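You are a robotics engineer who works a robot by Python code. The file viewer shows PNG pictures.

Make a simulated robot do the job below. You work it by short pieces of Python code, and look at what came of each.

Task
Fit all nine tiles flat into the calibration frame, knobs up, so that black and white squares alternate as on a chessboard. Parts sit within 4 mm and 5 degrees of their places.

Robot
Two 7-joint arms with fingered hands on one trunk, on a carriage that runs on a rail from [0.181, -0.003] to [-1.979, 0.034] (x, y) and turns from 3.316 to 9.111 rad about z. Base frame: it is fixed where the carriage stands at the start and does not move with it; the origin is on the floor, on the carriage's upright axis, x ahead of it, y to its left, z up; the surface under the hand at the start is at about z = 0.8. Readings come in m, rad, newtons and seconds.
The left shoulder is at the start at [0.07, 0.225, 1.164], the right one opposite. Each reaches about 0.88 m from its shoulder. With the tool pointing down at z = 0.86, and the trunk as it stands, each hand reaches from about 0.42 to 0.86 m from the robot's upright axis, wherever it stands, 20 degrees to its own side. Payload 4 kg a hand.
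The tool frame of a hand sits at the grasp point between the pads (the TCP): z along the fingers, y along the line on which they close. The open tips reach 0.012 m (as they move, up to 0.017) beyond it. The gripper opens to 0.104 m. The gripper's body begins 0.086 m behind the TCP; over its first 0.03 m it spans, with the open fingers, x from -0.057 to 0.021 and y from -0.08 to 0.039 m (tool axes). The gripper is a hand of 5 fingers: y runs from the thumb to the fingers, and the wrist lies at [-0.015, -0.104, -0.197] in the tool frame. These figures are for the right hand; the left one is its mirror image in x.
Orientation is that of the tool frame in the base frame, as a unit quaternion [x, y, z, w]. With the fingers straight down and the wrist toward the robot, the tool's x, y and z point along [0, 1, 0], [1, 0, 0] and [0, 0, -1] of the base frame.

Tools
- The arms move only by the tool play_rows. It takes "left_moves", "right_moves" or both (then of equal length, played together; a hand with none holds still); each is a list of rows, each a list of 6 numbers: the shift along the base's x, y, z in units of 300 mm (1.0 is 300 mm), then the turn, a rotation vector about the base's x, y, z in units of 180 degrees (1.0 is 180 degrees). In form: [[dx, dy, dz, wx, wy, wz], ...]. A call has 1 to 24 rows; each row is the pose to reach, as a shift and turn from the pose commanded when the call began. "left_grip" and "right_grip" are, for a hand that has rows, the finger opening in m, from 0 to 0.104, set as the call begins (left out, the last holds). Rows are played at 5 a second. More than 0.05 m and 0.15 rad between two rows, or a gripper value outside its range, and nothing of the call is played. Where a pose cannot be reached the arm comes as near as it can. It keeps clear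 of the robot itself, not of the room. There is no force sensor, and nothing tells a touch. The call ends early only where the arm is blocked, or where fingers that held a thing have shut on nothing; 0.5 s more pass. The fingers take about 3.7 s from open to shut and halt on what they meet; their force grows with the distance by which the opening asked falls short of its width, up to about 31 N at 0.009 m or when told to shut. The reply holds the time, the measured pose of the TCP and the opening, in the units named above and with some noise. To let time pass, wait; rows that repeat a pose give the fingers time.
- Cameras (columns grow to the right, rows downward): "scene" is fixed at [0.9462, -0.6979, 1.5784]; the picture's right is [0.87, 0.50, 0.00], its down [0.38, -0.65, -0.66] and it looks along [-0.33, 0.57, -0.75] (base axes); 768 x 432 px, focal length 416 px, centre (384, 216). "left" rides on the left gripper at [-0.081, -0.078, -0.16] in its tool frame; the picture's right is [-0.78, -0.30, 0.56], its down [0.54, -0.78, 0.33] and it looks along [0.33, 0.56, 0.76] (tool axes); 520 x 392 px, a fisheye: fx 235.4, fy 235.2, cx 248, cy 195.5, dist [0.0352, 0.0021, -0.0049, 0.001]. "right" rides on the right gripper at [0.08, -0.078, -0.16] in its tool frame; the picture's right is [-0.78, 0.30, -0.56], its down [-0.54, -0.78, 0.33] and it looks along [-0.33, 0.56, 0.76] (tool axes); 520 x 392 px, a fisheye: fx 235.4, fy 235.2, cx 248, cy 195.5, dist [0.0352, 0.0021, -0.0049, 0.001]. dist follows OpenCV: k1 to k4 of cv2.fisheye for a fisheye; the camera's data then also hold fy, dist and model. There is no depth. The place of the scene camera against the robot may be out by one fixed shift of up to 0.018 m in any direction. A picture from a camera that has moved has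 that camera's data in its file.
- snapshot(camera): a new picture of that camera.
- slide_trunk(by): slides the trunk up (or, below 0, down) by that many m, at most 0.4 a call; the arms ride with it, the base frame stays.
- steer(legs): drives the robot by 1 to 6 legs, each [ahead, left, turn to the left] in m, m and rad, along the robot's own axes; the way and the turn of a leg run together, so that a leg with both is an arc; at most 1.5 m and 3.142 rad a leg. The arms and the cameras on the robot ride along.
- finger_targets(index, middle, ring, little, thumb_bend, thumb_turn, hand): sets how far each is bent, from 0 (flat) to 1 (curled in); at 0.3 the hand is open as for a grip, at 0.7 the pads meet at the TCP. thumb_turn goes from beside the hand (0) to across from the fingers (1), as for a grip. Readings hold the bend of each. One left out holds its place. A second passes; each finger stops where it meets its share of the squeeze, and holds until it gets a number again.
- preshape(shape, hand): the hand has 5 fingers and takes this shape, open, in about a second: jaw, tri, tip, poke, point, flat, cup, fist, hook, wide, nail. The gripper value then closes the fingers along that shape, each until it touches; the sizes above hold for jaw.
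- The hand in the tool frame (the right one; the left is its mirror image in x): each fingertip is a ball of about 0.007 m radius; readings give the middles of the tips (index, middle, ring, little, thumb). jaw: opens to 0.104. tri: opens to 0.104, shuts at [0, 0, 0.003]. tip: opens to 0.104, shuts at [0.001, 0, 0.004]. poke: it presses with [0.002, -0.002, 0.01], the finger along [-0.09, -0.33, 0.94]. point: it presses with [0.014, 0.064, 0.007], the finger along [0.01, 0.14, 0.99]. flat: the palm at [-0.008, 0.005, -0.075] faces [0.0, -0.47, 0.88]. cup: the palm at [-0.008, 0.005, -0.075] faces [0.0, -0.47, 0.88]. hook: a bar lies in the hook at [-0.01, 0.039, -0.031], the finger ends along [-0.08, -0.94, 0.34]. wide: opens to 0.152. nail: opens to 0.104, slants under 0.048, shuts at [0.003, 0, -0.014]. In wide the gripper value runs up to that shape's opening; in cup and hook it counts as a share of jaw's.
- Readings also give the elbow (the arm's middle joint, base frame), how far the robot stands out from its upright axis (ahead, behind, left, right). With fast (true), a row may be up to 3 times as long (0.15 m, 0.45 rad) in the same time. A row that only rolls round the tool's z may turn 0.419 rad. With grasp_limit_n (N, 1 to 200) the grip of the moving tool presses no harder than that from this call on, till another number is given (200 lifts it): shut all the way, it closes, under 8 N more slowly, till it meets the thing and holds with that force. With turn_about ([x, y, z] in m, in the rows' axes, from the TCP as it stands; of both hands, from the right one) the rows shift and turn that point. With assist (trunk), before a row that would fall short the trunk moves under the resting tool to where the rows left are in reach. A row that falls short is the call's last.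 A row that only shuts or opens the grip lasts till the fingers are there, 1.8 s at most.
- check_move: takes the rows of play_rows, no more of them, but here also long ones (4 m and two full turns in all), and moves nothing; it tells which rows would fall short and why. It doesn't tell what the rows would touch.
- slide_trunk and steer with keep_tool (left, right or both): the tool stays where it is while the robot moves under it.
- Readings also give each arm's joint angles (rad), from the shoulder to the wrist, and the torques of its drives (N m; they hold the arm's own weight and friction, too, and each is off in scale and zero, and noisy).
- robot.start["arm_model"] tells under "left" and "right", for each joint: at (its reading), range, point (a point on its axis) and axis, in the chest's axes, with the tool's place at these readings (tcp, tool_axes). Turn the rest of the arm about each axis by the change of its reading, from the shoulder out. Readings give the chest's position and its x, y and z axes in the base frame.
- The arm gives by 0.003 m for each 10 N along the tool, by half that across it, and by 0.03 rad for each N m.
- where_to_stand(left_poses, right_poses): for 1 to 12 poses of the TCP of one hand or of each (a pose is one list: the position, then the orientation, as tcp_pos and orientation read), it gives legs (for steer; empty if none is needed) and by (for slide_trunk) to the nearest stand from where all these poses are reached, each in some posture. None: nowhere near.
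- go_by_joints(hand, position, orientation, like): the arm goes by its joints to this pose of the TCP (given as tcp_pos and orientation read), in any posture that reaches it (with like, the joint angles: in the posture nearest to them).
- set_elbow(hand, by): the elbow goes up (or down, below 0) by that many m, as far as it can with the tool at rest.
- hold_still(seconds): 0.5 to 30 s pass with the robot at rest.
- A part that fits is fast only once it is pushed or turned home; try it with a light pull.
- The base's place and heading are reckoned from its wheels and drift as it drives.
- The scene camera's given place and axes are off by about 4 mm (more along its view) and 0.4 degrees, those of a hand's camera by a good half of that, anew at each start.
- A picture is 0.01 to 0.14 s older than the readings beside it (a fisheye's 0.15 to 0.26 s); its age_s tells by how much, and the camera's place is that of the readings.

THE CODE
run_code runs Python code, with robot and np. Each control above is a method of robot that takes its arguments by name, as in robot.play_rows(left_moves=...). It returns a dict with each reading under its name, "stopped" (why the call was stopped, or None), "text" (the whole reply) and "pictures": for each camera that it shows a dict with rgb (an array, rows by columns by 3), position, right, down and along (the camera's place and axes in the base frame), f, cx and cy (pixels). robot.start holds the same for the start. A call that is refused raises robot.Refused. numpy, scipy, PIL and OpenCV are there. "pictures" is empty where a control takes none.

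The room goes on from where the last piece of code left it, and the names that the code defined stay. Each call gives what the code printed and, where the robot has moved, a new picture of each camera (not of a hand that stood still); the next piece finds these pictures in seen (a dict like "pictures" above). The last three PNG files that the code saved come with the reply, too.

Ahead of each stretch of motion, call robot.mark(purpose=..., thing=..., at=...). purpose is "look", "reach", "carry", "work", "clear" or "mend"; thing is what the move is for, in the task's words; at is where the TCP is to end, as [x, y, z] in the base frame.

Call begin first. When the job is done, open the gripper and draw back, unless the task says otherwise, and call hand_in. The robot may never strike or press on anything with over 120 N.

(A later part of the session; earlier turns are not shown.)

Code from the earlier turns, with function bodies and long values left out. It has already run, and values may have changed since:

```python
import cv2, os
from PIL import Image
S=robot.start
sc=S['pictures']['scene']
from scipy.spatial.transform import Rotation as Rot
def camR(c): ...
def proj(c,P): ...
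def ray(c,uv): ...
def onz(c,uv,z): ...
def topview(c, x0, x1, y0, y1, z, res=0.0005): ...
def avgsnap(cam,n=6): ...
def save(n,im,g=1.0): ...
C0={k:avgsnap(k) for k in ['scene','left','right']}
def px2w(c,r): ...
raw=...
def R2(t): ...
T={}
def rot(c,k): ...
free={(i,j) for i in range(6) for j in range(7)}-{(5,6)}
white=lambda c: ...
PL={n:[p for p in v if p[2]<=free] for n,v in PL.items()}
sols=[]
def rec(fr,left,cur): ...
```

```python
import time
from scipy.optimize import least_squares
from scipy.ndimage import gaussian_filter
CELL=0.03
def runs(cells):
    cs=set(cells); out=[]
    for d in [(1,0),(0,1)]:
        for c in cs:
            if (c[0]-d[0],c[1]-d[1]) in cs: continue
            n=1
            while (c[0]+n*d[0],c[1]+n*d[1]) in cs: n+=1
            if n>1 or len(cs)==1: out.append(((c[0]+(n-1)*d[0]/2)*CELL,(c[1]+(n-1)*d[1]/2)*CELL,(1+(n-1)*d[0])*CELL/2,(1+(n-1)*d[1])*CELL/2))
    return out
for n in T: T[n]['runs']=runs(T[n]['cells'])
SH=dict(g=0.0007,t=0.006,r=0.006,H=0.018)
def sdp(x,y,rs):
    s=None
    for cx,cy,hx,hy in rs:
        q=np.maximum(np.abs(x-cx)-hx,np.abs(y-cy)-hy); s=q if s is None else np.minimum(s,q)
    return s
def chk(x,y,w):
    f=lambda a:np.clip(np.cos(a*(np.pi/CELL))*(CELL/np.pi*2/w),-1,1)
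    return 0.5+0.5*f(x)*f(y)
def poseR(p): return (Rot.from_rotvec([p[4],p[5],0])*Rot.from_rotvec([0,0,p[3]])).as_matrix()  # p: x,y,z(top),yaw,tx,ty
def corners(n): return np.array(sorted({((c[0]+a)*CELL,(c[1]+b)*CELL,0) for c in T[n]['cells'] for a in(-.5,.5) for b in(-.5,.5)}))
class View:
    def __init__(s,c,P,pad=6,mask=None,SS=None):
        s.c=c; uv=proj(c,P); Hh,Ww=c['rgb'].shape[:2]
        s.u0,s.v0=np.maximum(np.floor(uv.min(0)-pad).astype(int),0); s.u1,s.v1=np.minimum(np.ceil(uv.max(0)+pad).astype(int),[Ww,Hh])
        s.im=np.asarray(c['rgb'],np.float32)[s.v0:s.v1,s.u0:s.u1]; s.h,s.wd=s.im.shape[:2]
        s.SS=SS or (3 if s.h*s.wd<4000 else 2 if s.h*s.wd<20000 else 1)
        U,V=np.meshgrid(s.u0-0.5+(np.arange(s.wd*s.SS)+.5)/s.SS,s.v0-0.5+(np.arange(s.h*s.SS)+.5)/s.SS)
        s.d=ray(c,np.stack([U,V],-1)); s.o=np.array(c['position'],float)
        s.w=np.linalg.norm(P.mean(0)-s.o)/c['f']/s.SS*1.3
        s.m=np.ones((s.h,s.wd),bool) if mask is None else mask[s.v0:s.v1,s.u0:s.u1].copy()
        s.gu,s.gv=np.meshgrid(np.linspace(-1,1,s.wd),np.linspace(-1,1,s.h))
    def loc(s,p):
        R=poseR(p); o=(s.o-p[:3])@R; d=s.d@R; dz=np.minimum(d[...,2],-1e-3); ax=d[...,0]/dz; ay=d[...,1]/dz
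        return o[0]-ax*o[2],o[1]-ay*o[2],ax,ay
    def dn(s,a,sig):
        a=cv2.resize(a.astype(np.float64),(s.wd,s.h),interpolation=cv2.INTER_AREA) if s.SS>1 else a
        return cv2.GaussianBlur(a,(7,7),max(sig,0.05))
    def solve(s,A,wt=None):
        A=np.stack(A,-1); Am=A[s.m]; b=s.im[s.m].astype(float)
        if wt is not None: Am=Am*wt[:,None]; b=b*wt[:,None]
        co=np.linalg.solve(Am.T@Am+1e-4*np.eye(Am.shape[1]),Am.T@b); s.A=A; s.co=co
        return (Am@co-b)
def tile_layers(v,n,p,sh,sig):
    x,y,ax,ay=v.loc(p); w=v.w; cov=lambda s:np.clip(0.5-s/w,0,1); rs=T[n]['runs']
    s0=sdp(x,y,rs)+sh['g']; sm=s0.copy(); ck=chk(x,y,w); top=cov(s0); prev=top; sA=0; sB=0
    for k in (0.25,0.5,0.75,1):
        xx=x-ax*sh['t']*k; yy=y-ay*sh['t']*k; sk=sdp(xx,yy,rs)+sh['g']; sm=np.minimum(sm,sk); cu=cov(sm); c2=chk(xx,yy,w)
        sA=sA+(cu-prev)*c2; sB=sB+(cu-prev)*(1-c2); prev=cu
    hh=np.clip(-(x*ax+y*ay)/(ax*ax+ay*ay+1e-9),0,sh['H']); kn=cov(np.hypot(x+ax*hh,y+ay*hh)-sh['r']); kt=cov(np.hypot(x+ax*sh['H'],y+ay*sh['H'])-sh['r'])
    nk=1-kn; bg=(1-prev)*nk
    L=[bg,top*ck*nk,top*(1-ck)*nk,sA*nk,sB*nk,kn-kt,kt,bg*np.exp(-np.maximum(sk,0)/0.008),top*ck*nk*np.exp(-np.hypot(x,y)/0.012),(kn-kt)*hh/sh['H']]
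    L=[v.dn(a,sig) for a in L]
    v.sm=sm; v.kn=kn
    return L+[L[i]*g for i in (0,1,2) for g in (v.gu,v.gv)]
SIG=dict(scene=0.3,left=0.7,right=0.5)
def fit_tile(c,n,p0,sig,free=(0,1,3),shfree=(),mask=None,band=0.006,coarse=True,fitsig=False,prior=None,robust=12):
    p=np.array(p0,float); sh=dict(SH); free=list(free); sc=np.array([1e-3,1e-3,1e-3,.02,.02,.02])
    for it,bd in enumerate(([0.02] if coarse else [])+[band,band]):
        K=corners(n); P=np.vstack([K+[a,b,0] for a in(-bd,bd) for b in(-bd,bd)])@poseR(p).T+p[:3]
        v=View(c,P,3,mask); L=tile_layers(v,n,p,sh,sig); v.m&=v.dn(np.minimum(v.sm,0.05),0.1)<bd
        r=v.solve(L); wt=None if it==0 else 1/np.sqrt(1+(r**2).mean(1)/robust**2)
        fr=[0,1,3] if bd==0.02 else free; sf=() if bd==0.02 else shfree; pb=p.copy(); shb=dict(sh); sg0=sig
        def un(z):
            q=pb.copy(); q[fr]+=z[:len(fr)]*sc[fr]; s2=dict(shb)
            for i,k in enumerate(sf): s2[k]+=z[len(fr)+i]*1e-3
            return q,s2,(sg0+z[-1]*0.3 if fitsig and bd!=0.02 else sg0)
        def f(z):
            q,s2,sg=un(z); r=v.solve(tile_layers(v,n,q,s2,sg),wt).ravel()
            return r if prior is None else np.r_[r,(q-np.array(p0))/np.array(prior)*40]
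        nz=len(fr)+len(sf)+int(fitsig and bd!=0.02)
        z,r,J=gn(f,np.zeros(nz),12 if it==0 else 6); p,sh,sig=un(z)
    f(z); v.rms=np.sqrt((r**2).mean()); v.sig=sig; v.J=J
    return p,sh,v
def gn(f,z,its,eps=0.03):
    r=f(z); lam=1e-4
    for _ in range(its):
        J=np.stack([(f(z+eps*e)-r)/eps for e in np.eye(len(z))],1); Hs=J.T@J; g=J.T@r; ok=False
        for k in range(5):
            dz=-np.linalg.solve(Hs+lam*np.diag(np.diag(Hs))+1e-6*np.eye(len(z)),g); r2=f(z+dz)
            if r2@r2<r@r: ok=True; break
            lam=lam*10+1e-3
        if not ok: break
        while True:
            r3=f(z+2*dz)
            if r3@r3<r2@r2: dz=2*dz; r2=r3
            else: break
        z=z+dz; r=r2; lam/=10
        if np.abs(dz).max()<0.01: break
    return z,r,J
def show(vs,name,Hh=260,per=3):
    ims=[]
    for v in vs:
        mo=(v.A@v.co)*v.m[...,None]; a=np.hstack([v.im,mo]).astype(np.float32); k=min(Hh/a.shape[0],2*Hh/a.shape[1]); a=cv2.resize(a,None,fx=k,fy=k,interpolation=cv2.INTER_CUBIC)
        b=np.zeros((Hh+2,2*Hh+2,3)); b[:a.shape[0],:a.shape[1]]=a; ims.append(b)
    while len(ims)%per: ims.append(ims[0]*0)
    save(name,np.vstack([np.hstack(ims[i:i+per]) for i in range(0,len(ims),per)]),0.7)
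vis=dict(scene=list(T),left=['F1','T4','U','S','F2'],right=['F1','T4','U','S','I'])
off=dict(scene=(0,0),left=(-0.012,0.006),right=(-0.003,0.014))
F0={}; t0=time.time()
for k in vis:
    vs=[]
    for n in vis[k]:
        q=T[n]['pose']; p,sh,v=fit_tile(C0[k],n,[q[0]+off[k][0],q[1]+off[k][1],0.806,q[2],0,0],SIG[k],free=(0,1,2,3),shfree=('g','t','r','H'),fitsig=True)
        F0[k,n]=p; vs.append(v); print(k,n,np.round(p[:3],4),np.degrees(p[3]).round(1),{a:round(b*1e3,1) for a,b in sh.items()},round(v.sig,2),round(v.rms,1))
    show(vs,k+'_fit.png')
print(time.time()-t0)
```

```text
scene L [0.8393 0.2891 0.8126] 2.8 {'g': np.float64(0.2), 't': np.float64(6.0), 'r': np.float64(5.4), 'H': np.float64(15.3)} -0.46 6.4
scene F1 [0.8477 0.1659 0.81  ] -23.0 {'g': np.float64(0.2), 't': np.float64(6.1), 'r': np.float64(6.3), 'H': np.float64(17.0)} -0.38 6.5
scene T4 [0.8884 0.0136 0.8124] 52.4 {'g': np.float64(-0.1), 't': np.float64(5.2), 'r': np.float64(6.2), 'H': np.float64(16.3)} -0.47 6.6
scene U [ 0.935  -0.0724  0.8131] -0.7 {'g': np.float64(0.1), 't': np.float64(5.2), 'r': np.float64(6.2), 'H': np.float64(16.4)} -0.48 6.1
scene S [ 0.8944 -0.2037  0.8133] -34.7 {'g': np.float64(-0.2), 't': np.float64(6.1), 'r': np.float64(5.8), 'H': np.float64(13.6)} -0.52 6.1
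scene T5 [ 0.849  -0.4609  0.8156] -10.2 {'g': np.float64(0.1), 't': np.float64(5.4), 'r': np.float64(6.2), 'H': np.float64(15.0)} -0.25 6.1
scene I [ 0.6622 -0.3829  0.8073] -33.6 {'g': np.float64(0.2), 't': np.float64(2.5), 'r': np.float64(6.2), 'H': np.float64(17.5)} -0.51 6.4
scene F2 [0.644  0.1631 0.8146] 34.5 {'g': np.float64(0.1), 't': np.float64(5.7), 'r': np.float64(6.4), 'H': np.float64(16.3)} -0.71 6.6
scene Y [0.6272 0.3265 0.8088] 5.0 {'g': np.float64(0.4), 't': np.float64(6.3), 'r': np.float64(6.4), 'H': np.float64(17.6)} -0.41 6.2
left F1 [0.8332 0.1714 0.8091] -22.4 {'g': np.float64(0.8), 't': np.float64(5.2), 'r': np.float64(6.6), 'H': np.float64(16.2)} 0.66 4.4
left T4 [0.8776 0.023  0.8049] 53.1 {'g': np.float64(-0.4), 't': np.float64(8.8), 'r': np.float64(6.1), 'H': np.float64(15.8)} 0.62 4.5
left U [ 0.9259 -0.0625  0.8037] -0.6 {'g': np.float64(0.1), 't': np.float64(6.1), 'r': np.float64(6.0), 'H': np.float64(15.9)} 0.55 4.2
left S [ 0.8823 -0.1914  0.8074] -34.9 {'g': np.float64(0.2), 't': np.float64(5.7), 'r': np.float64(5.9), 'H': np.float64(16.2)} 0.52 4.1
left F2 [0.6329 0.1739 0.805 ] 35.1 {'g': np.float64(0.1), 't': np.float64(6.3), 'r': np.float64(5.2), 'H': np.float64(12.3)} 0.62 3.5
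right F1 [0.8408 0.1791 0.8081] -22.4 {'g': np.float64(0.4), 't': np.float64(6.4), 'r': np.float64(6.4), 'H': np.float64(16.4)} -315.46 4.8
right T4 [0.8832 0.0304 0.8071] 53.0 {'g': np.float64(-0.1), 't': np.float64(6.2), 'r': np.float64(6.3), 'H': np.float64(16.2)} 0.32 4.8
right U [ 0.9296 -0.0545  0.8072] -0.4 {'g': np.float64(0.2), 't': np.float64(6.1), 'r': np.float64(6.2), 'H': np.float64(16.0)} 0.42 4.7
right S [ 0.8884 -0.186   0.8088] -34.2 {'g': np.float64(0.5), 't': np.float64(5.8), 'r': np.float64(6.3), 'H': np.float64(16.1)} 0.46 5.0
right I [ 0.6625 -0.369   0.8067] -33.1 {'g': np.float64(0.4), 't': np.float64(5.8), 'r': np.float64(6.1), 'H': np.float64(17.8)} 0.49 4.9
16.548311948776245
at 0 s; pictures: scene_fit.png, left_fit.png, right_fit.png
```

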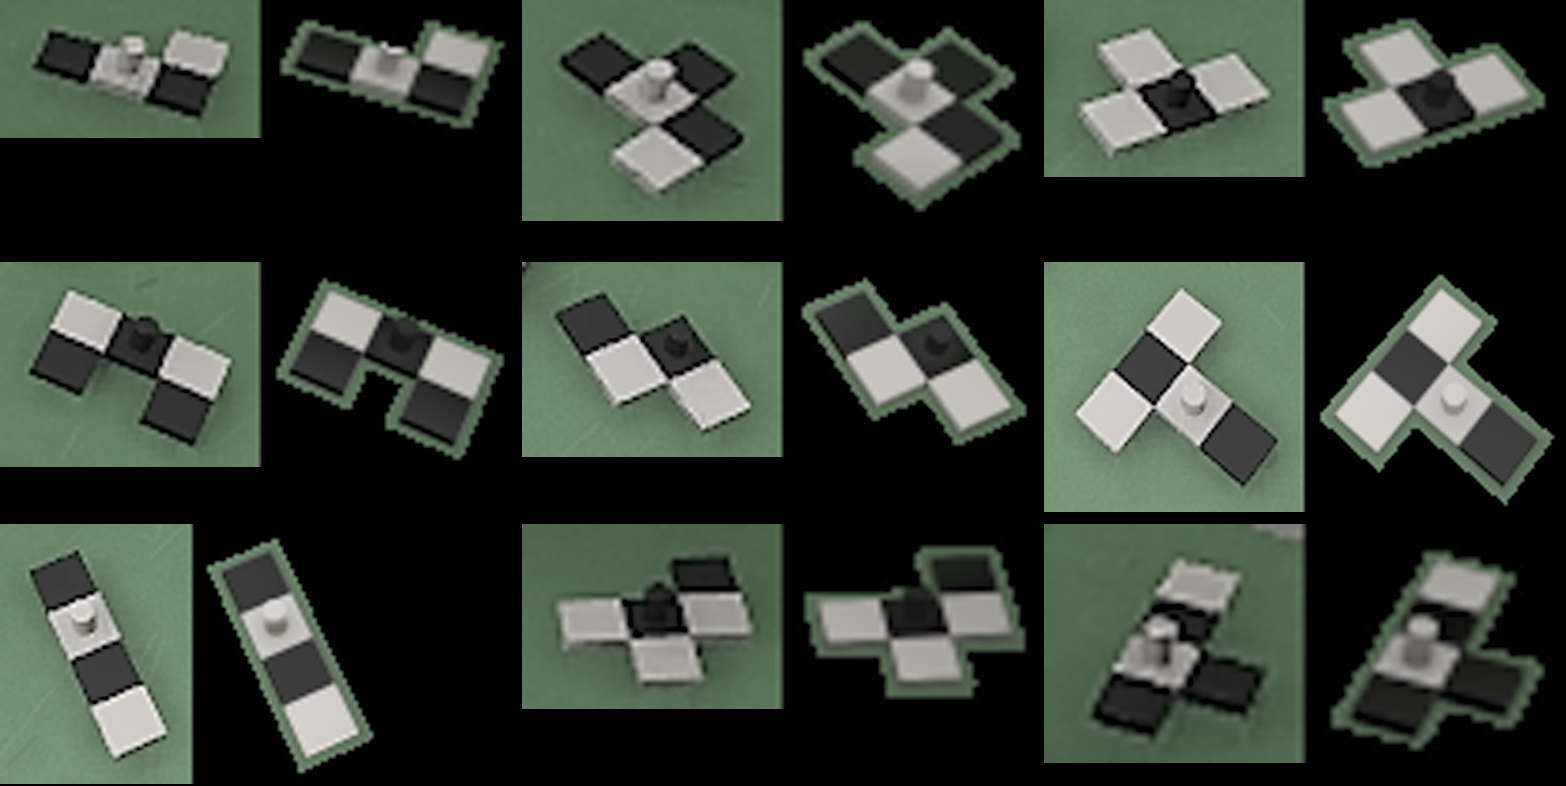

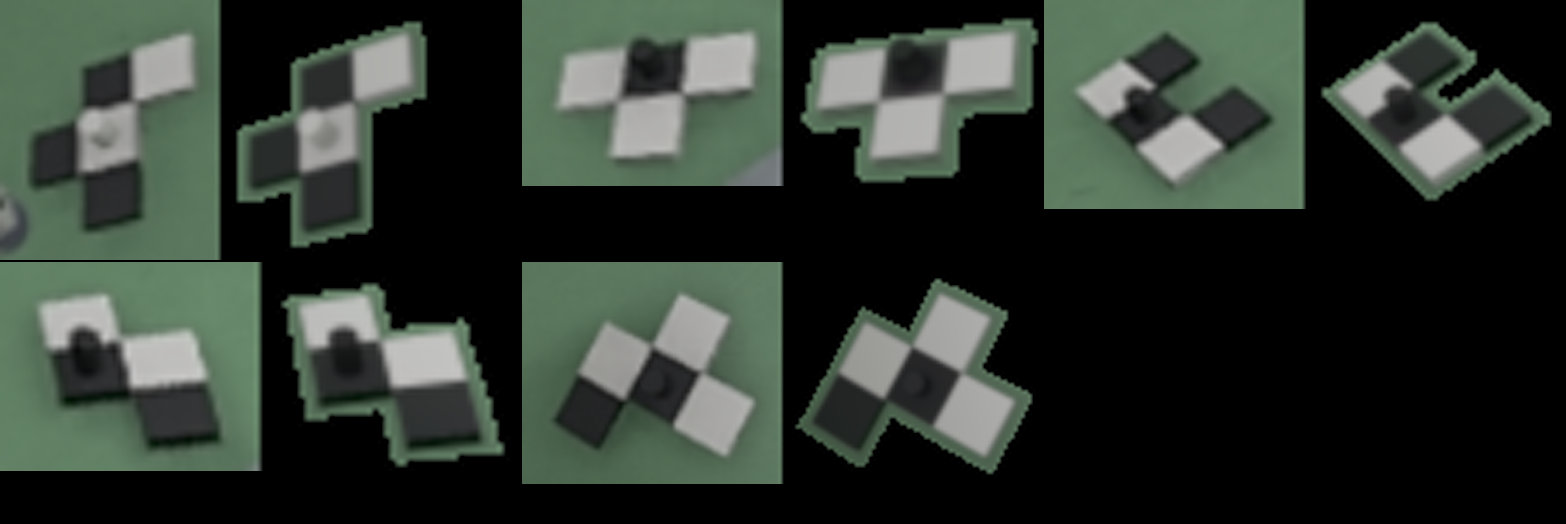

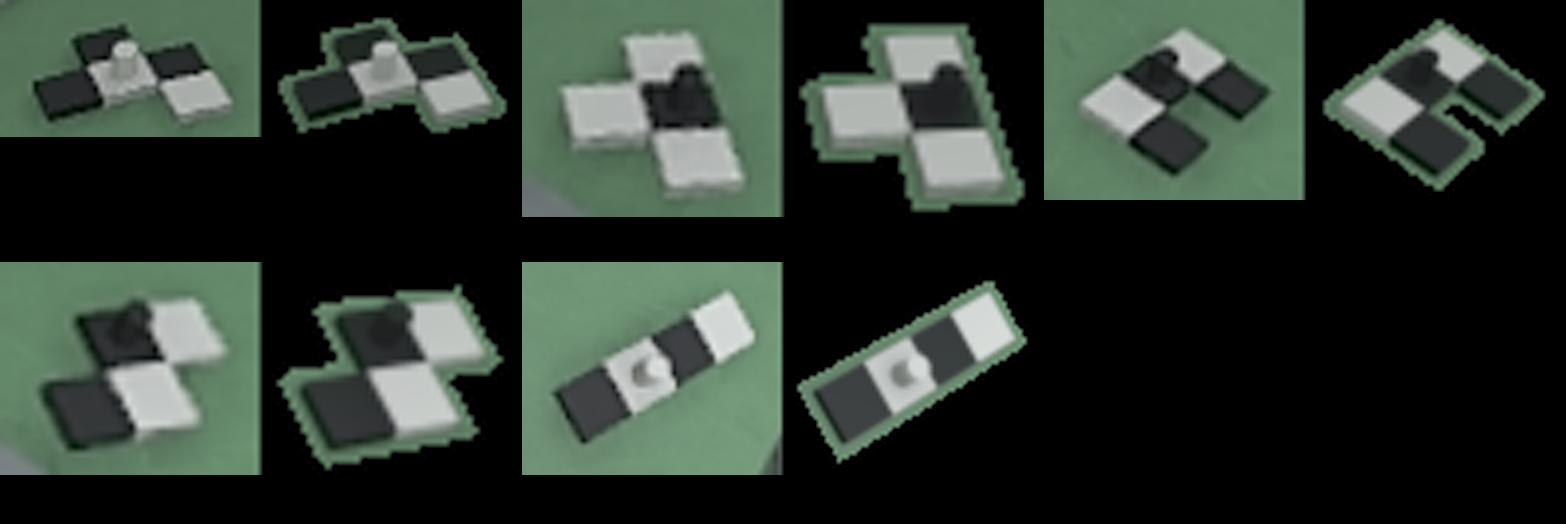

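```python
SH.update(g=0.00025,t=0.006,r=0.006,H=0.016); SIG=dict(scene=0.1,left=0.58,right=0.45)
FS=dict(bx=0.0915,by=0.1065,ax=0.1135,ay=0.1285,d=0.006,hh=0.009,q=0.0003,zq=0.0)
def frame_layers(v,p,fs,sig):
    x,y,ax,ay=v.loc(p); w=v.w; cov=lambda s:np.clip(0.5-s/w,0,1)
    box=lambda x,y,a,b:np.maximum(np.abs(x)-a,np.abs(y)-b)
    so=box(x,y,fs['ax'],fs['ay']); si=box(x,y,fs['bx'],fs['by']); out=cov(so); inn=cov(si)
    sm=so
    for k in(0.33,0.66,1): sk=box(x-ax*fs['hh']*k,y-ay*fs['hh']*k,fs['ax'],fs['ay']); sm=np.minimum(sm,sk)
    al=cov(sm); side=al-out; bg=1-al
    xf=x-ax*fs['d']; yf=y-ay*fs['d']; sfl=box(xf,yf,fs['bx'],fs['by']); fl=np.minimum(cov(sfl),inn); wall=inn-fl
    sq=lambda x,y:np.maximum(0.06+fs['q']-x,0.075+fs['q']-y)
    s1=sq(x+ax*fs['zq'],y+ay*fs['zq']); bt=cov(s1); s2=np.minimum(np.minimum(s1,sq(xf,yf)),sq((x+xf)/2,(y+yf)/2)); ba=cov(s2); nb=1-ba
    wx=(np.abs(xf)-fs['bx']>np.abs(yf)-fs['by'])*1.; sx=(np.abs(x)-fs['ax']>np.abs(y)-fs['ay'])*1.
    L=[bg,out-inn,fl*nb,side*sx,side*(1-sx),wall*nb*wx,wall*nb*(1-wx),bt*inn,(ba-bt)*inn,bg*np.exp(-np.maximum(sk,0)/0.008),fl*nb*np.exp(np.minimum(sfl,0)/0.008)]
    L=[v.dn(a,sig) for a in L]
    v.near=np.minimum(np.minimum(np.minimum(np.abs(so),np.abs(sm)),np.minimum(np.abs(si),np.abs(np.maximum(sfl,si)))),np.abs(np.maximum(s1,si)))
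    return L+[L[i]*g for i in (0,1,2) for g in (v.gu,v.gv,v.gu**2,v.gv**2,v.gu*v.gv)]
def fit_frame(c,p0,sig,free=(0,1,3),sf=(),mask=None,bands=(0.012,0.006,0.006),prior=None):
    p=np.array(p0,float); fs=dict(FS); fr=list(free); sc=np.array([1e-3,1e-3,1e-3,.01,.01,.01]); sfa=sf
    for it,bd in enumerate(bands):
        P=np.array([[a*0.125,b*0.14,0] for a in np.linspace(-1,1,7) for b in np.linspace(-1,1,7)])@poseR(p).T+p[:3]
        v=View(c,P,3,mask); v=View(c,P,3,mask,SS=2 if v.h*v.wd<45000 else 1); L=frame_layers(v,p,fs,sig); v.m&=v.dn(np.minimum(v.near,0.05),0.1)<bd
        r=v.solve(L); wt=None if it==0 else 1/np.sqrt(1+(r**2).mean(1)/8**2); pb=p.copy(); fb=dict(fs); sf=() if it==0 else sfa
        def un(z):
            q=pb.copy(); q[fr]+=z[:len(fr)]*sc[fr]; s2=dict(fb)
            for i,k in enumerate(sf): s2[k]+=z[len(fr)+i]*1e-3
            return q,s2
        def f(z):
            q,s2=un(z); r=v.solve(frame_layers(v,q,s2,sig),wt).ravel()
            return r if prior is None else np.r_[r,(q-np.array(p0))/np.array(prior)*40]
        z,r,J=gn(f,np.zeros(len(fr)+len(sf)),8); p,fs=un(z)
    f(z); v.rms=np.sqrt((r**2).mean()); v.J=J
    return p,fs,v
vs=[]; t0=time.time()
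for k,(c_,r_) in dict(scene=(742,322),left=(741,328),right=(732,320)).items():
    p,fs,v=fit_frame(C0[k],[*px2w(c_,r_),0.809,-0.017,0,0],SIG[k],sf=('bx','by','ax','ay','d','hh','q'),free=(0,1,3,4,5))
    F0[k,'frame']=p; vs.append(v); print(k,np.round(p[:3],4),np.degrees(p[3:]).round(2),{a:float(round(b*1e3,1)) for a,b in fs.items()},round(v.rms,1))
show(vs,'a.png',480,1); print(time.time()-t0)
```

```text
scene [ 0.6935 -0.0948  0.809 ] [-1.34 -0.2   0.26] {'bx': 91.7, 'by': 106.9, 'ax': 113.7, 'ay': 129.2, 'd': 5.3, 'hh': 11.1, 'q': 1.3, 'zq': 0.0} 4.1
left [ 0.687  -0.0934  0.809 ] [-1.06  0.24  0.03] {'bx': 91.1, 'by': 105.6, 'ax': 112.0, 'ay': 127.4, 'd': 6.0, 'hh': 13.3, 'q': 0.8, 'zq': 0.0} 3.7
right [ 0.6937 -0.0851  0.809 ] [-0.94  0.09 -0.22] {'bx': 91.5, 'by': 106.5, 'ax': 112.7, 'ay': 128.0, 'd': 5.7, 'hh': 11.3, 'q': 0.7, 'zq': 0.0} 3.3
12.641931772232056
at 0 s; pictures: a.png
```

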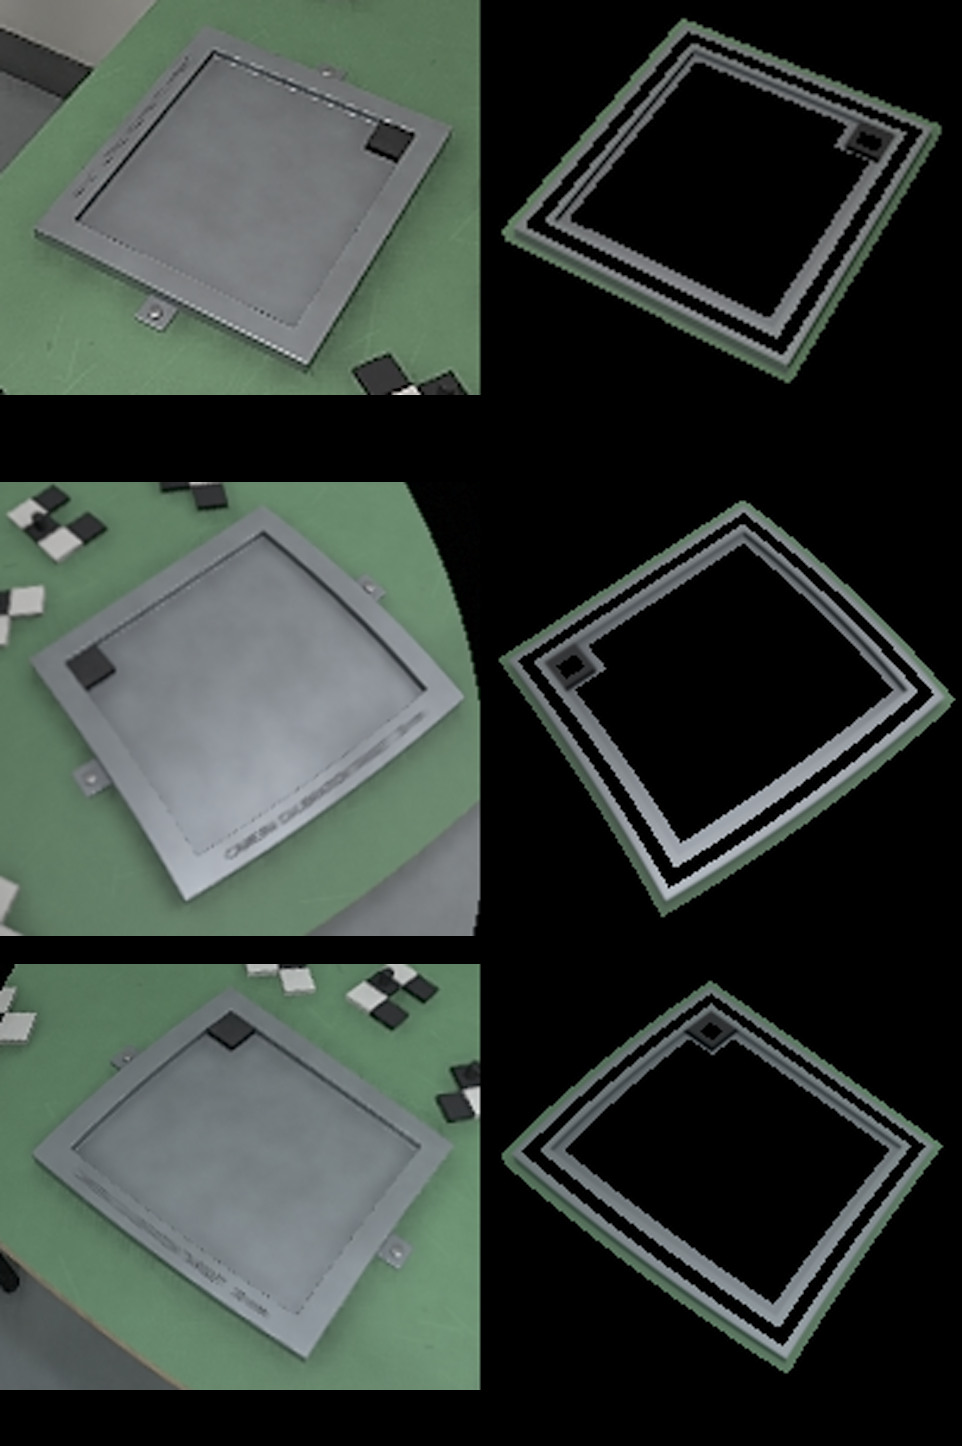

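```python
AM=S['arm_model']
def rodr(a,t):
    K=np.array([[0,-a[2],a[1]],[a[2],0,-a[0]],[-a[1],a[0],0]]); return np.eye(3)+np.sin(t)*K+(1-np.cos(t))*K@K
AMn={h:{k:np.array(v,float) for k,v in m.items()} for h,m in AM.items()}
for m in AMn.values(): m['axis']/=np.linalg.norm(m['axis'],axis=1,keepdims=True)
def fk(h,q):
    m=AMn[h]; R=np.eye(3); t=np.zeros(3); ps=[]; As=[]
    for i in range(7):
        ps.append(R@m['point'][i]+t); As.append(R@m['axis'][i]); Ri=rodr(m['axis'][i],q[i]-m['at'][i]); t=t+R@(m['point'][i]-Ri@m['point'][i]); R=R@Ri
    p=R@m['tcp']+t; ps=np.array(ps); As=np.array(As)
    return p,R@m['tool_axes'].T,np.vstack([np.cross(As,p-ps).T,As.T]),ps
RD=np.array([[0,1,0],[1,0,0],[0,0,-1.]])
def Ry(deg): return rodr([0,0,1],np.radians(deg))@RD
def ik(h,p,R,q0,its=40):
    m=AMn[h]; q=np.array(q0,float); lo,hi=m['range'].T; mid=(lo+hi)/2; hw=(hi-lo)/2
    for it in range(its):
        pp,RR,J,ps=fk(h,q); e=np.r_[p-pp,0.3*Rot.from_matrix(R@RR.T).as_rotvec()]; J=J*np.array([1,1,1,.3,.3,.3])[:,None]
        Jp=J.T@np.linalg.inv(J@J.T+1e-4*np.eye(6)); g=-((q-mid)/hw)**5/hw*0.6*(it<its-6)
        dq=Jp@e+(np.eye(7)-Jp@J)@g; dq*=min(1,0.3/ (np.abs(dq).max()+1e-9)); q=np.clip(q+dq,lo+0.03,hi-0.03)
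    return q,np.linalg.norm(e),np.minimum(q-lo,hi-q).min(),ps
FP=np.array([0.690,-0.089,0.810,np.radians(-1.05),0,0])
SOL=sols[0]
def slot(n,FP_=None):
    f=FP if FP_ is None else FP_; (i,j),k,_=SOL[n]; xy=f[:2]+R2(f[3])@np.array([(i-2.5)*CELL,(j-3)*CELL]); return np.array([*xy,f[2],f[3]+k*np.pi/2,0,0])
TP={n:np.array([F0['scene',n][0]-0.007,F0['scene',n][1]+0.011,0.806,F0['scene',n][3],0,0]) for n in T}
wrap=lambda d:(d+180)%360-180
def yawrange(h,p,cx,cz,mm=0.2):
    pc=np.array(p)-[cx,0,cz]; y0=int(np.degrees(np.arctan2(pc[1]-(0.225 if h=='left' else -0.225),pc[0]-0.07))//10*10)
    q0,e,mg,_=ik(h,pc,Ry(y0),AMn[h]['at'])
    if e>2e-3 or mg<mm: return None
    out=[]
    for s in(-10,10):
        q=q0; y=y0
        while abs(y-y0)<200:
            q,e,mg,_=ik(h,pc,Ry(y+s),q,14)
            if e>2e-3 or mg<mm or q[3]<0.45: break
            y+=s
        out.append(y)
    return out
t0=time.time()
for cx,cz in[(0,1.164),(0.1,1.164),(0.17,1.164),(0.17,1.06),(0.17,1.26)]:
    print(cx,cz)
    for n in T:
        print('  ',n,round(wrap(np.degrees(slot(n)[3]-TP[n][3]))),[(h,yawrange(h,[*TP[n][:2],0.82],cx,cz),yawrange(h,[*slot(n)[:2],0.825],cx,cz)) for h in (['left'] if TP[n][1]>0.2 else ['right'] if TP[n][1]<-0.25 else ['left','right'])])
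print(time.time()-t0)
```

```text
0 1.164
   L 86 [('left', None, None)]
   F1 -158 [('left', None, [-90, 30]), ('right', None, [-100, 30])]
   T4 -53 [('left', None, [-60, 20]), ('right', None, [-60, 30])]
   U -90 [('left', None, None), ('right', None, [-30, 20])]
   S 124 [('left', None, [-120, 70]), ('right', None, [-90, 40])]
   T5 9 [('right', None, [-110, 30])]
   I 33 [('right', [-120, 0], [-100, 20])]
   F2 -126 [('left', [-120, 70], [-50, -10]), ('right', [20, 40], [-80, 20])]
   Y -96 [('left', [-110, 80], [-90, 60])]
0.1 1.164
   L 86 [('left', [-50, 80], [-60, -10])]
   F1 -158 [('left', [-60, 60], [-140, 50]), ('right', None, [-140, 50])]
   T4 -53 [('left', [-20, 0], [-120, 50]), ('right', None, [-100, 40])]
   U -90 [('left', None, [-80, 30]), ('right', None, [-80, 30])]
   S 124 [('left', None, [-180, 70]), ('right', [-40, 0], [-180, 60])]
   T5 9 [('right', [-60, -20], [-200, 40])]
   I 33 [('right', [-160, 10], [-140, 30])]
   F2 -126 [('left', [-180, 40], [-110, 20]), ('right', [0, 60], [-110, 40])]
   Y -96 [('left', [-160, 60], [-150, 70])]
0.17 1.164
   L 86 [('left', [-90, 90], [-100, 10])]
   F1 -158 [('left', [-90, 80], [-180, 20]), ('right', None, [-190, 50])]
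   T4 -53 [('left', [-70, 50], [-160, 50]), ('right', [-30, 30], [-130, 50])]
   U -90 [('left', None, [-120, 60]), ('right', [-30, 20], [-100, 40])]
   S 124 [('left', None, [-210, 0]), ('right', [-80, 20], [-180, 60])]
   T5 9 [('right', [-110, -10], [-190, 50])]
   I 33 [('right', [-220, 10], [-200, 40])]
   F2 -126 [('left', [-210, 20], [-140, 30]), ('right', [0, 70], [-190, 40])]
   Y -96 [('left', [-190, 50], [-180, 20])]
0.17 1.06
   L 86 [('left', [-100, 100], [-110, 10])]
   F1 -158 [('left', [-100, 90], [-170, 50]), ('right', [30, 40], [-190, 50])]
   T4 -53 [('left', [-80, 60], [-160, 70]), ('right', [-40, 30], [-110, 50])]
   U -90 [('left', [-30, 0], [-130, 60]), ('right', [-40, 20], [-90, 40])]
   S 124 [('left', None, [-190, 60]), ('right', [-90, 20], [-180, 60])]
   T5 9 [('right', [-110, -10], [-190, 40])]
   I 33 [('right', [-60, 10], [-200, 40])]
   F2 -126 [('left', None, [-150, 30]), ('right', [0, 70], [-120, 40])]
   Y -96 [('left', None, [-170, 80])]
0.17 1.26
   L 86 [('left', [-70, 100], [-90, 0])]
   F1 -158 [('left', [-80, 90], [-160, 20]), ('right', None, None)]
   T4 -53 [('left', [-50, 30], [-140, 40]), ('right', [-20, 20], None)]
   U -90 [('left', None, [-110, 40]), ('right', [0, 10], [-100, 40])]
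   S 124 [('left', None, [-220, 20]), ('right', [-60, 10], None)]
   T5 9 [('right', [-90, -10], None)]
   I 33 [('right', None, None)]
   F2 -126 [('left', [-210, 40], [-120, 30]), ('right', [0, 70], None)]
   Y -96 [('left', [-190, 60], [-200, 30])]
7.401141166687012
at 0 s; pictures: none, as the robot has not moved
```

```python
HAND=dict(L='left',F1='left',T4='left',F2='left',Y='left',U='right',S='right',T5='right',I='right')
def sweep(h,p,cx,hd,cz):
    pc=rodr([0,0,1],-hd)@(np.array(p)-[cx,0,cz]); y0=int(np.degrees(hd+np.arctan2(pc[1]-(0.225 if h=='left' else -0.225),pc[0]-0.07))//10*10)-10
    hdg=np.degrees(hd); out={}
    q0,e,mg,_=ik(h,pc,Ry(y0-hdg),AMn[h]['at'])
    for s in(-10,10):
        q=q0; y=y0
        while -170<y<120:
            q,e,mg,_=ik(h,pc,Ry(y-hdg),q,12)
            if e>2e-3: break
            out[y]=min(mg,(q[3]-0.3)*0.8); y+=s
    return out
def evalstand(cx,hd,cz):
    res={}
    for n in T:
        h=HAND[n]; a=sweep(h,[*TP[n][:2],0.82],cx,hd,cz); b=sweep(h,[*slot(n)[:2],0.825],cx,hd,cz); d=wrap(np.degrees(slot(n)[3]-TP[n][3]))
        if len(a)<2 or len(b)<2: res[n]=(-1,0); continue
        ys=np.arange(-170,120,2.); f=lambda o,y:np.interp(y,sorted(o),[o[k] for k in sorted(o)],-1,-1)
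        m=np.minimum(f(a,ys),f(b,ys+d)); res[n]=(float(m.max().round(2)),int(ys[m.argmax()]))
    return res
t0=time.time()
for cx in(0.15,0.175):
  for hd in(-0.15,0,0.15):
    for cz in(1.1,1.164):
        r=evalstand(cx,hd,cz); print(cx,hd,cz,min(v[0] for v in r.values()),r)
print(time.time()-t0)
```

```text
0.15 -0.15 1.1 -1 {'L': (0.46, -80), 'F1': (0.54, 20), 'T4': (0.77, -10), 'U': (-1, 0), 'S': (-1.0, -170), 'T5': (0.47, -30), 'I': (0.54, -8), 'F2': (0.25, -34), 'Y': (0.46, -44)}
0.15 -0.15 1.164 -1 {'L': (0.41, -76), 'F1': (0.6, 20), 'T4': (0.71, -10), 'U': (-1, 0), 'S': (-1.0, -170), 'T5': (0.46, -40), 'I': (0.51, -2), 'F2': (0.29, -22), 'Y': (0.52, -42)}
0.15 0 1.1 0.25 {'L': (0.25, -80), 'F1': (0.52, 26), 'T4': (0.59, -10), 'U': (0.29, 12), 'S': (0.36, -66), 'T5': (0.38, -40), 'I': (0.46, -2), 'F2': (0.28, 10), 'Y': (0.49, -36)}
0.15 0 1.164 0.2 {'L': (0.2, -76), 'F1': (0.53, 32), 'T4': (0.53, -10), 'U': (0.28, 4), 'S': (0.32, -62), 'T5': (0.4, -40), 'I': (0.48, 0), 'F2': (0.36, 10), 'Y': (0.54, -34)}
0.15 0.15 1.1 -1.0 {'L': (-1.0, -170), 'F1': (0.41, 48), 'T4': (0.35, -20), 'U': (0.33, 20), 'S': (0.34, -64), 'T5': (0.31, -90), 'I': (0.35, -2), 'F2': (0.27, 28), 'Y': (0.51, -24)}
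0.15 0.15 1.164 -1.0 {'L': (-1.0, -170), 'F1': (0.43, 56), 'T4': (0.28, -10), 'U': (0.35, 18), 'S': (0.41, -64), 'T5': (0.33, -40), 'I': (0.41, -2), 'F2': (0.24, 30), 'Y': (0.54, -16)}
0.175 -0.15 1.1 0.17 {'L': (0.48, -88), 'F1': (0.54, 16), 'T4': (0.83, -32), 'U': (0.24, 12), 'S': (0.29, -64), 'T5': (0.42, -40), 'I': (0.48, -2), 'F2': (0.17, -34), 'Y': (0.3, -30)}
0.175 -0.15 1.164 0.16 {'L': (0.48, -86), 'F1': (0.6, 16), 'T4': (0.81, -18), 'U': (0.16, 10), 'S': (0.25, -60), 'T5': (0.44, -40), 'I': (0.5, 0), 'F2': (0.26, -34), 'Y': (0.44, -40)}
0.175 0 1.1 0.23 {'L': (0.32, -90), 'F1': (0.53, 20), 'T4': (0.68, -30), 'U': (0.33, 18), 'S': (0.38, -64), 'T5': (0.36, -78), 'I': (0.38, -2), 'F2': (0.23, -22), 'Y': (0.46, -44)}
0.175 0 1.164 0.28 {'L': (0.28, -84), 'F1': (0.54, 26), 'T4': (0.64, -20), 'U': (0.34, 16), 'S': (0.45, -64), 'T5': (0.36, -40), 'I': (0.43, -2), 'F2': (0.28, -10), 'Y': (0.52, -42)}
0.175 0.15 1.1 0.06 {'L': (0.06, -80), 'F1': (0.42, 40), 'T4': (0.44, -30), 'U': (0.34, 24), 'S': (0.26, -64), 'T5': (0.31, -98), 'I': (0.31, 6), 'F2': (0.28, 22), 'Y': (0.49, -34)}
0.175 0.15 1.164 -1.0 {'L': (-1.0, -170), 'F1': (0.43, 46), 'T4': (0.4, -20), 'U': (0.36, 22), 'S': (0.34, -64), 'T5': (0.33, -116), 'I': (0.37, 6), 'F2': (0.27, 24), 'Y': (0.52, -28)}
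13.609097242355347
at 0 s; pictures: none, as the robot has not moved
```

```python
for i in range(3):
    r=robot.snapshot(camera='right'); print({k:r.get(k) for k in ['time_s','right_tcp_pos','right_orientation','robot x, y, heading']},r['pictures']['right']['position'],r['pictures']['right']['rgb'].mean())
robot.mark(purpose="reach",thing="tiles and calibration frame",at=[0.72,-0.304,1.037])
r=robot.steer(legs=[[0.173,0,0]]); print(r['text'])
for i in range(3):
    r=robot.snapshot(camera='right'); print({k:r.get(k) for k in ['time_s','right_tcp_pos','right_orientation','robot x, y, heading']},r['pictures']['right']['position'],r['pictures']['right']['along'])
```

```text
{'time_s': None, 'right_tcp_pos': None, 'right_orientation': None, 'robot x, y, heading': None} [ 0.4685 -0.2222  1.1973] 85.84378924646782
{'time_s': None, 'right_tcp_pos': None, 'right_orientation': None, 'robot x, y, heading': None} [ 0.4685 -0.2222  1.1973] 88.06462094453165
{'time_s': None, 'right_tcp_pos': None, 'right_orientation': None, 'robot x, y, heading': None} [ 0.4685 -0.2222  1.1973] 86.11398482469912
time_s: 1.9
left_tcp_pos: [0.7798, 0.1496, 1.0226]
left_orientation: [0.706, 0.708, 0.0, -0.001]
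left_width: 0.1037
left_shape: jaw
left_bend: [0.3, 0.3, 0.3, 0.3, 0.3, 0.97]
left_fingertips: [[-0.0056, 0.0579, 0.0028], [0.0108, 0.059, 0.0036], [0.0277, 0.0599, 0.0005], [0.0424, 0.0572, -0.019], [0.0007, -0.0589, 0.0021]]
left_joint angles: [1.147, 0.565, -0.82, 1.829, 0.75, -1.745, 0.841]
left_joint torques: [16.82, 1.59, 6.89, 2.5, -0.54, 0.45, -0.13]
left_elbow: [0.5228, 0.3918, 1.0561]
right_tcp_pos: [0.7244, -0.3062, 1.0375]
right_orientation: [0.707, 0.708, -0.001, -0.001]
right_width: 0.1037
right_shape: jaw
right_bend: [0.3, 0.3, 0.3, 0.3, 0.3, 0.97]
right_fingertips: [[0.0054, 0.0578, 0.0031], [-0.0117, 0.0593, 0.0042], [-0.0279, 0.0591, 0.0007], [-0.0432, 0.0565, -0.0186], [0.0002, -0.0589, 0.0018]]
right_joint angles: [1.009, 1.025, -0.632, 2.004, -2.115, 1.607, -2.45]
right_joint torques: [9.46, 5.49, 6.17, 1.15, -0.37, -0.54, -0.06]
right_elbow: [0.4146, -0.5111, 1.0795]
trunk travel left (down, up): [-0.659, 0.281]
robot x, y, heading: [0.1781, -0.0035, 0.005]
stands out: [0.679, 2.38, 0.473, 0.59]
chest position: [0.1796, -0.0035, 1.1653]
chest axes: [[1.0, 0.0001, -0.0011], [-0.0001, 1.0, -0.0002], [0.0011, 0.0002, 1.0]]
{'time_s': None, 'right_tcp_pos': None, 'right_orientation': None, 'robot x, y, heading': None} [ 0.6479 -0.2253  1.1969] [ 0.5551 -0.3338 -0.7619]
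{'time_s': None, 'right_tcp_pos': None, 'right_orientation': None, 'robot x, y, heading': None} [ 0.6479 -0.2253  1.1969] [ 0.5551 -0.3338 -0.7619]
{'time_s': None, 'right_tcp_pos': None, 'right_orientation': None, 'robot x, y, heading': None} [ 0.6479 -0.2253  1.1969] [ 0.5551 -0.3338 -0.7619]
at 2 s; pictures: scene, right, left
```

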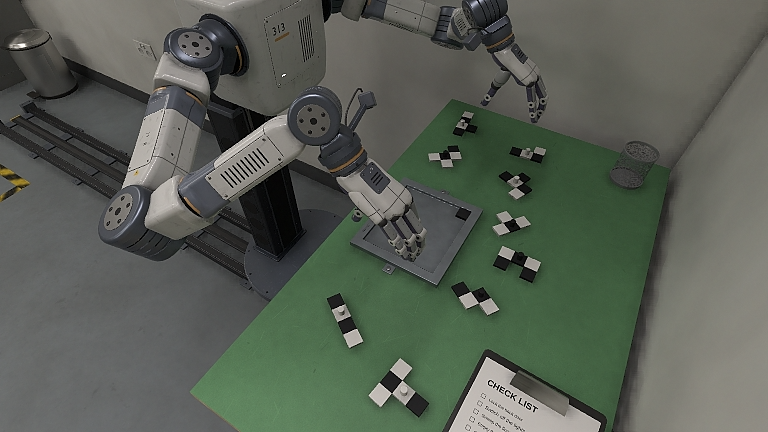

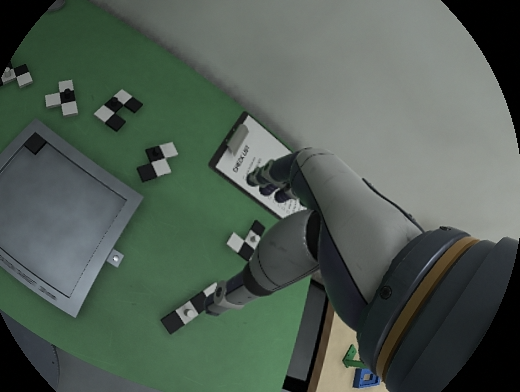

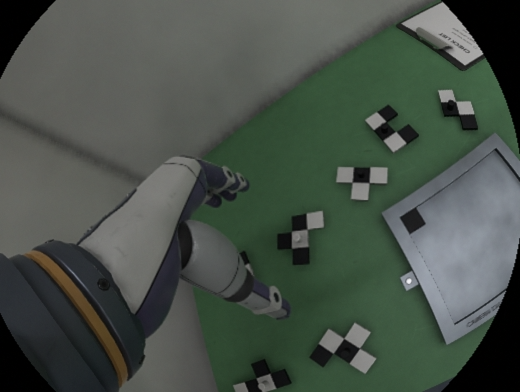

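```python
FS.update(bx=0.0912,by=0.1062,ax=0.1125,ay=0.1277,d=0.006,hh=0.011,q=0.0007)
def mkmask(poly,h):
    m=np.ones((392,520),np.uint8); cv2.fillPoly(m,[np.array(poly,np.int32)],0)
    U,V=np.meshgrid(np.arange(520),np.arange(392)); m[np.hypot(U-248,V-195.5)>268]=0; m[:2]=0;m[-2:]=0;m[:,:2]=0;m[:,-2:]=0
    return m>0
pr=[(243,176),(270,157),(305,144),(340,150),(420,215),(520,215),(520,392),(350,392),(315,280),(270,297),(212,321),(201,312),(206,285),(243,260),(262,230),(295,210),(270,203),(245,188)]
MJ=dict(right=mkmask(pr,'right'),left=mkmask([(496-u if u<500 else 0,v) for u,v in pr],'left'))
PICS=[]  # dict(cam,c,stand,obs={key:(local pts,uv)})
def keypts(n):
    if n=='frame': return np.array([[a*sx,b*sy,0] for sx,sy in[(0.0912,0.1062),(0.1125,0.1277)] for a in(-1,0,1) for b in(-1,0,1) if a or b]+[[0.06,0.075,0]])
    return corners(n.split('@')[0])
def addobs(P,key,p,c,mask=None):
    K=keypts(key); uv=proj(c,K@poseR(p).T+p[:3]); Hh,Ww=c['rgb'].shape[:2]
    ok=(uv[:,0]>0)&(uv[:,0]<Ww-1)&(uv[:,1]>0)&(uv[:,1]<Hh-1)
    if mask is not None: ok[ok]=mask[uv[ok,1].astype(int),uv[ok,0].astype(int)]
    if ok.sum()>=3: P['obs'][key]=(K[ok],uv[ok])
X={'scene':np.zeros(6),'left':np.zeros(6),'right':np.zeros(6),'stand0':np.zeros(3),'zt':np.array([0.806]),'zf':np.array([0.004]),'frame':FP[[0,1,3]].copy()}
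for n in T: X[n]=TP[n][[0,1,3]].copy()
PR={'scene':[.012]*3+[.008]*3,'left':[.003]*3+[.005]*3,'right':[.003]*3+[.005]*3,'stand0':[.004,.004,.004],'zt':[.02],'zf':[.003]}
PM={'zt':0.806,'zf':0.004}
def opose(key,X_=None):
    x=X if X_ is None else X_; z=x['zt'][0]+(x['zf'][0] if key=='frame' or '@' in key else 0)
    return np.array([x[key][0],x[key][1],z,x[key][2],0,0])
def corr(P,X_=None,own=True):
    x=X if X_ is None else X_; c=dict(P['c']); R=camR(c).T; p=np.array(c['position'],float); m=x[P['cam']]
    p=p+R@m[:3]; R=R@Rot.from_rotvec(m[3:]).as_matrix()
    if own and P.get('id') in x:
        e=x[P['id']]; Re=Rot.from_rotvec(e[3:]).as_matrix(); p=P['tcp']+Re@(p-P['tcp'])+e[:3]; R=Re@R
    if P.get('stand')==0 and P['cam']!='scene':
        s=x['stand0']; Rz=rodr([0,0,1],s[2]); p=Rz@p+[s[0],s[1],0]; R=Rz@R
    c.update(position=p,right=R[:,0],down=R[:,1],along=R[:,2]); return c
def newpic(cam,c,tcp=None,stand=1):
    P=dict(cam=cam,c=c,stand=stand,obs={},tcp=None if tcp is None else np.array(tcp,float))
    if cam!='scene':
        P['id']='p%d'%len(PICS); X[P['id']]=np.zeros(6); PR[P['id']]=[.0005]*3+[.002]*3
    PICS.append(P); return P
def picres(P,x):
    c=corr(P,x); out=[]
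    for k,(K,uv) in P['obs'].items():
        p=opose(k,x); out.append((proj(c,K@rodr([0,0,1],p[3]).T+p[:3])-uv).ravel()/0.3)
    return np.concatenate(out) if out else np.zeros(0)
def BA(its=4,verb=True):
    global COV,IDX
    keys=list(X); IDX={}; n=0
    for k in keys: IDX[k]=np.arange(n,n+len(X[k])); n+=len(X[k])
    for it in range(its):
        Hs=np.eye(n)*1.; g=np.zeros(n)
        for k in PR:
            w=1/np.array(PR[k])**2; Hs[IDX[k],IDX[k]]+=w; g[IDX[k]]+=w*(X[k]-PM.get(k,0))
        for P in PICS:
            if not P['obs']: continue
            dep=[P['cam'],'zt','zf']+list(P['obs'])+([P['id']] if 'id' in P else [])+(['stand0'] if P['stand']==0 else []); r=picres(P,X); J=[]; ii=[]
            for k in dep:
                for j in range(len(X[k])):
                    x=dict(X); x[k]=X[k].copy(); x[k][j]+=1e-6; J.append((picres(P,x)-r)/1e-6); ii.append(IDX[k][j])
            w=1/np.sqrt(1+(r/1.5)**2); J=np.array(J).T*w[:,None]; Hs[np.ix_(ii,ii)]+=J.T@J; g[ii]+=J.T@(r*w); P['rms']=np.sqrt((r**2).mean())*0.3
        d=-np.linalg.solve(Hs,g)
        for k in keys: X[k]=X[k]+d[IDX[k]]
    COV=np.linalg.inv(Hs); sd=np.sqrt(np.diag(COV))
    if verb:
        for k in ['scene','left','right','stand0','zt','zf','frame']: print(k,(X[k]*1e3).round(1),'+-',(sd[IDX[k]]*1e3).round(1))
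        print('rms',[round(float(P.get('rms',0)),2) for P in PICS[-10:]])
for k in C0:
    P=newpic(k,C0[k],None if k=='scene' else S[k+'_tcp_pos'],0)
    for n in vis[k]:
        p,_,v=fit_tile(C0[k],n,F0[k,n],SIG[k],free=(0,1,2,3),coarse=False); addobs(P,n,p,C0[k])
    p,_,v=fit_frame(C0[k],F0[k,'frame'],SIG[k],free=range(6),bands=(0.006,0.006)); addobs(P,'frame',p,C0[k])
BA()
def measure(P,keys,mask=None,coarse=True,verb=True,name='fit.png',masks={}):
    c=corr(P); vs=[]; out={}
    for k in keys:
        p0=opose(k); mk=masks.get(k,mask)
        if k=='frame': p,_,v=fit_frame(c,p0,SIG[P['cam']],free=range(6),mask=mk,bands=(0.012,0.006,0.006) if coarse else (0.005,0.005),prior=[.01,.01,.003,.05,.01,.01])
        else: p,_,v=fit_tile(c,k.split('@')[0],p0,SIG[P['cam']],free=(0,1,2,3),mask=mk,coarse=coarse,prior=[.01,.01,.003,.1,1,1])
        addobs(P,k,p,c,mk); vs.append(v); out[k]=p
        if verb: print(' ',P['cam'],k,'d mm',((p-p0)[:3]*1e3).round(1),'deg',np.degrees(p-p0)[3:].round(2),'rms',v.rms.round(1))
    if name: show(vs,name)
    return out
for h,tcp,keys in[('right',[0.7244,-0.3062,1.0375],['frame','T4','U','S','T5','I']),('left',[0.7798,0.1496,1.0226],['frame','T4','U','S','F1','F2','Y'])]:
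    P=newpic(h,avgsnap(h,4),tcp); measure(P,keys,MJ[h],name=h+'_fit.png')
BA()
for n in T: print(n,X[n][:2].round(4),np.degrees(X[n][2]).round(2))
```

```text
scene [-0.1  0.8 15.3  3.3 -0.4 -5.4] +- [5.6 3.8 3.5 1.1 3.1 3.3]
left [-4.1 -0.3  2.   0.2  1.9 -1.8] +- [2.2 2.2 2.2 2.7 2.4 3. ]
right [ 2.6  4.   0.2 -2.6  0.4 -0.7] +- [2.2 2.2 2.2 2.7 2.4 2.9]
stand0 [ 0.5 -0.9 -1.6] +- [3.8 3.8 3.5]
zt [805.2] +- [2.2]
zf [4.5] +- [0.3]
frame [690.4 -92.7 -19.3] +- [4.3 4.7 4.3]
rms [0.09, 0.11, 0.06]
  right frame d mm [-0.4  2.6 -1.7] deg [ 0.1   0.02 -0.74] rms 3.9
  right T4 d mm [-0.1  2.8 -1. ] deg [-0.08  0.    0.  ] rms 4.6
  right U d mm [-0.   2.9 -1.5] deg [0.06 0.   0.  ] rms 4.2
  right S d mm [-0.   2.9 -0.8] deg [0.14 0.   0.  ] rms 4.4
  right T5 d mm [ 0.2  3.5 -0.1] deg [0.27 0.   0.  ] rms 5.2
  right I d mm [0.5 2.8 0.1] deg [0.22 0.   0.  ] rms 4.6
  left frame d mm [ 0.6  2.7 -2.1] deg [ 0.18  0.29 -0.93] rms 3.9
  left T4 d mm [0.  3.4 0.8] deg [0.09 0.   0.  ] rms 3.5
  left U d mm [ 0.2  3.5 -0.3] deg [0.13 0.   0.  ] rms 3.6
  left S d mm [0.1 4.6 0.7] deg [-0.01  0.    0.  ] rms 4.2
  left F1 d mm [0.7 2.5 0.3] deg [-0.2  0.   0. ] rms 3.7
  left F2 d mm [1.5 2.8 0.1] deg [-0.16  0.    0.  ] rms 3.4
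  left Y d mm [ 1.6  3.1 -1.4] deg [-0.17  0.    0.  ] rms 3.9
scene [ 1.7 -0.2 17.4  3.3 -0.3 -5.8] +- [3.1 2.3 2.3 0.9 2.4 2.5]
left [-4.  -0.4  1.7 -1.   2.1 -1.8] +- [2.1 2.2 2.1 2.3 2.  2.7]
right [ 2.4  4.   0.4 -2.6  0.4 -0.4] +- [2.1 2.2 2.1 2.3 1.9 2.7]
stand0 [ 1.3  1.5 -1.4] +- [0.6 1.3 1.5]
zt [804.3] +- [2.1]
zf [4.8] +- [0.2]
frame [690.8 -90.1 -18. ] +- [2.2 2.1 3.2]
rms [0.1, 0.11, 0.07, 0.09, 0.1]
L [0.8315 0.3028] 3.22
F1 [0.8408 0.1761] -22.76
T4 [0.882  0.0262] 52.97
U [ 0.9288 -0.059 ] -0.44
S [ 0.8892 -0.1908] -34.56
T5 [ 0.8449 -0.4471] -9.85
I [ 0.6607 -0.3738] -33.27
F2 [0.6367 0.1776] 34.94
Y [0.6212 0.3341] 5.22
at 2 s; pictures: right_fit.png, left_fit.png
```

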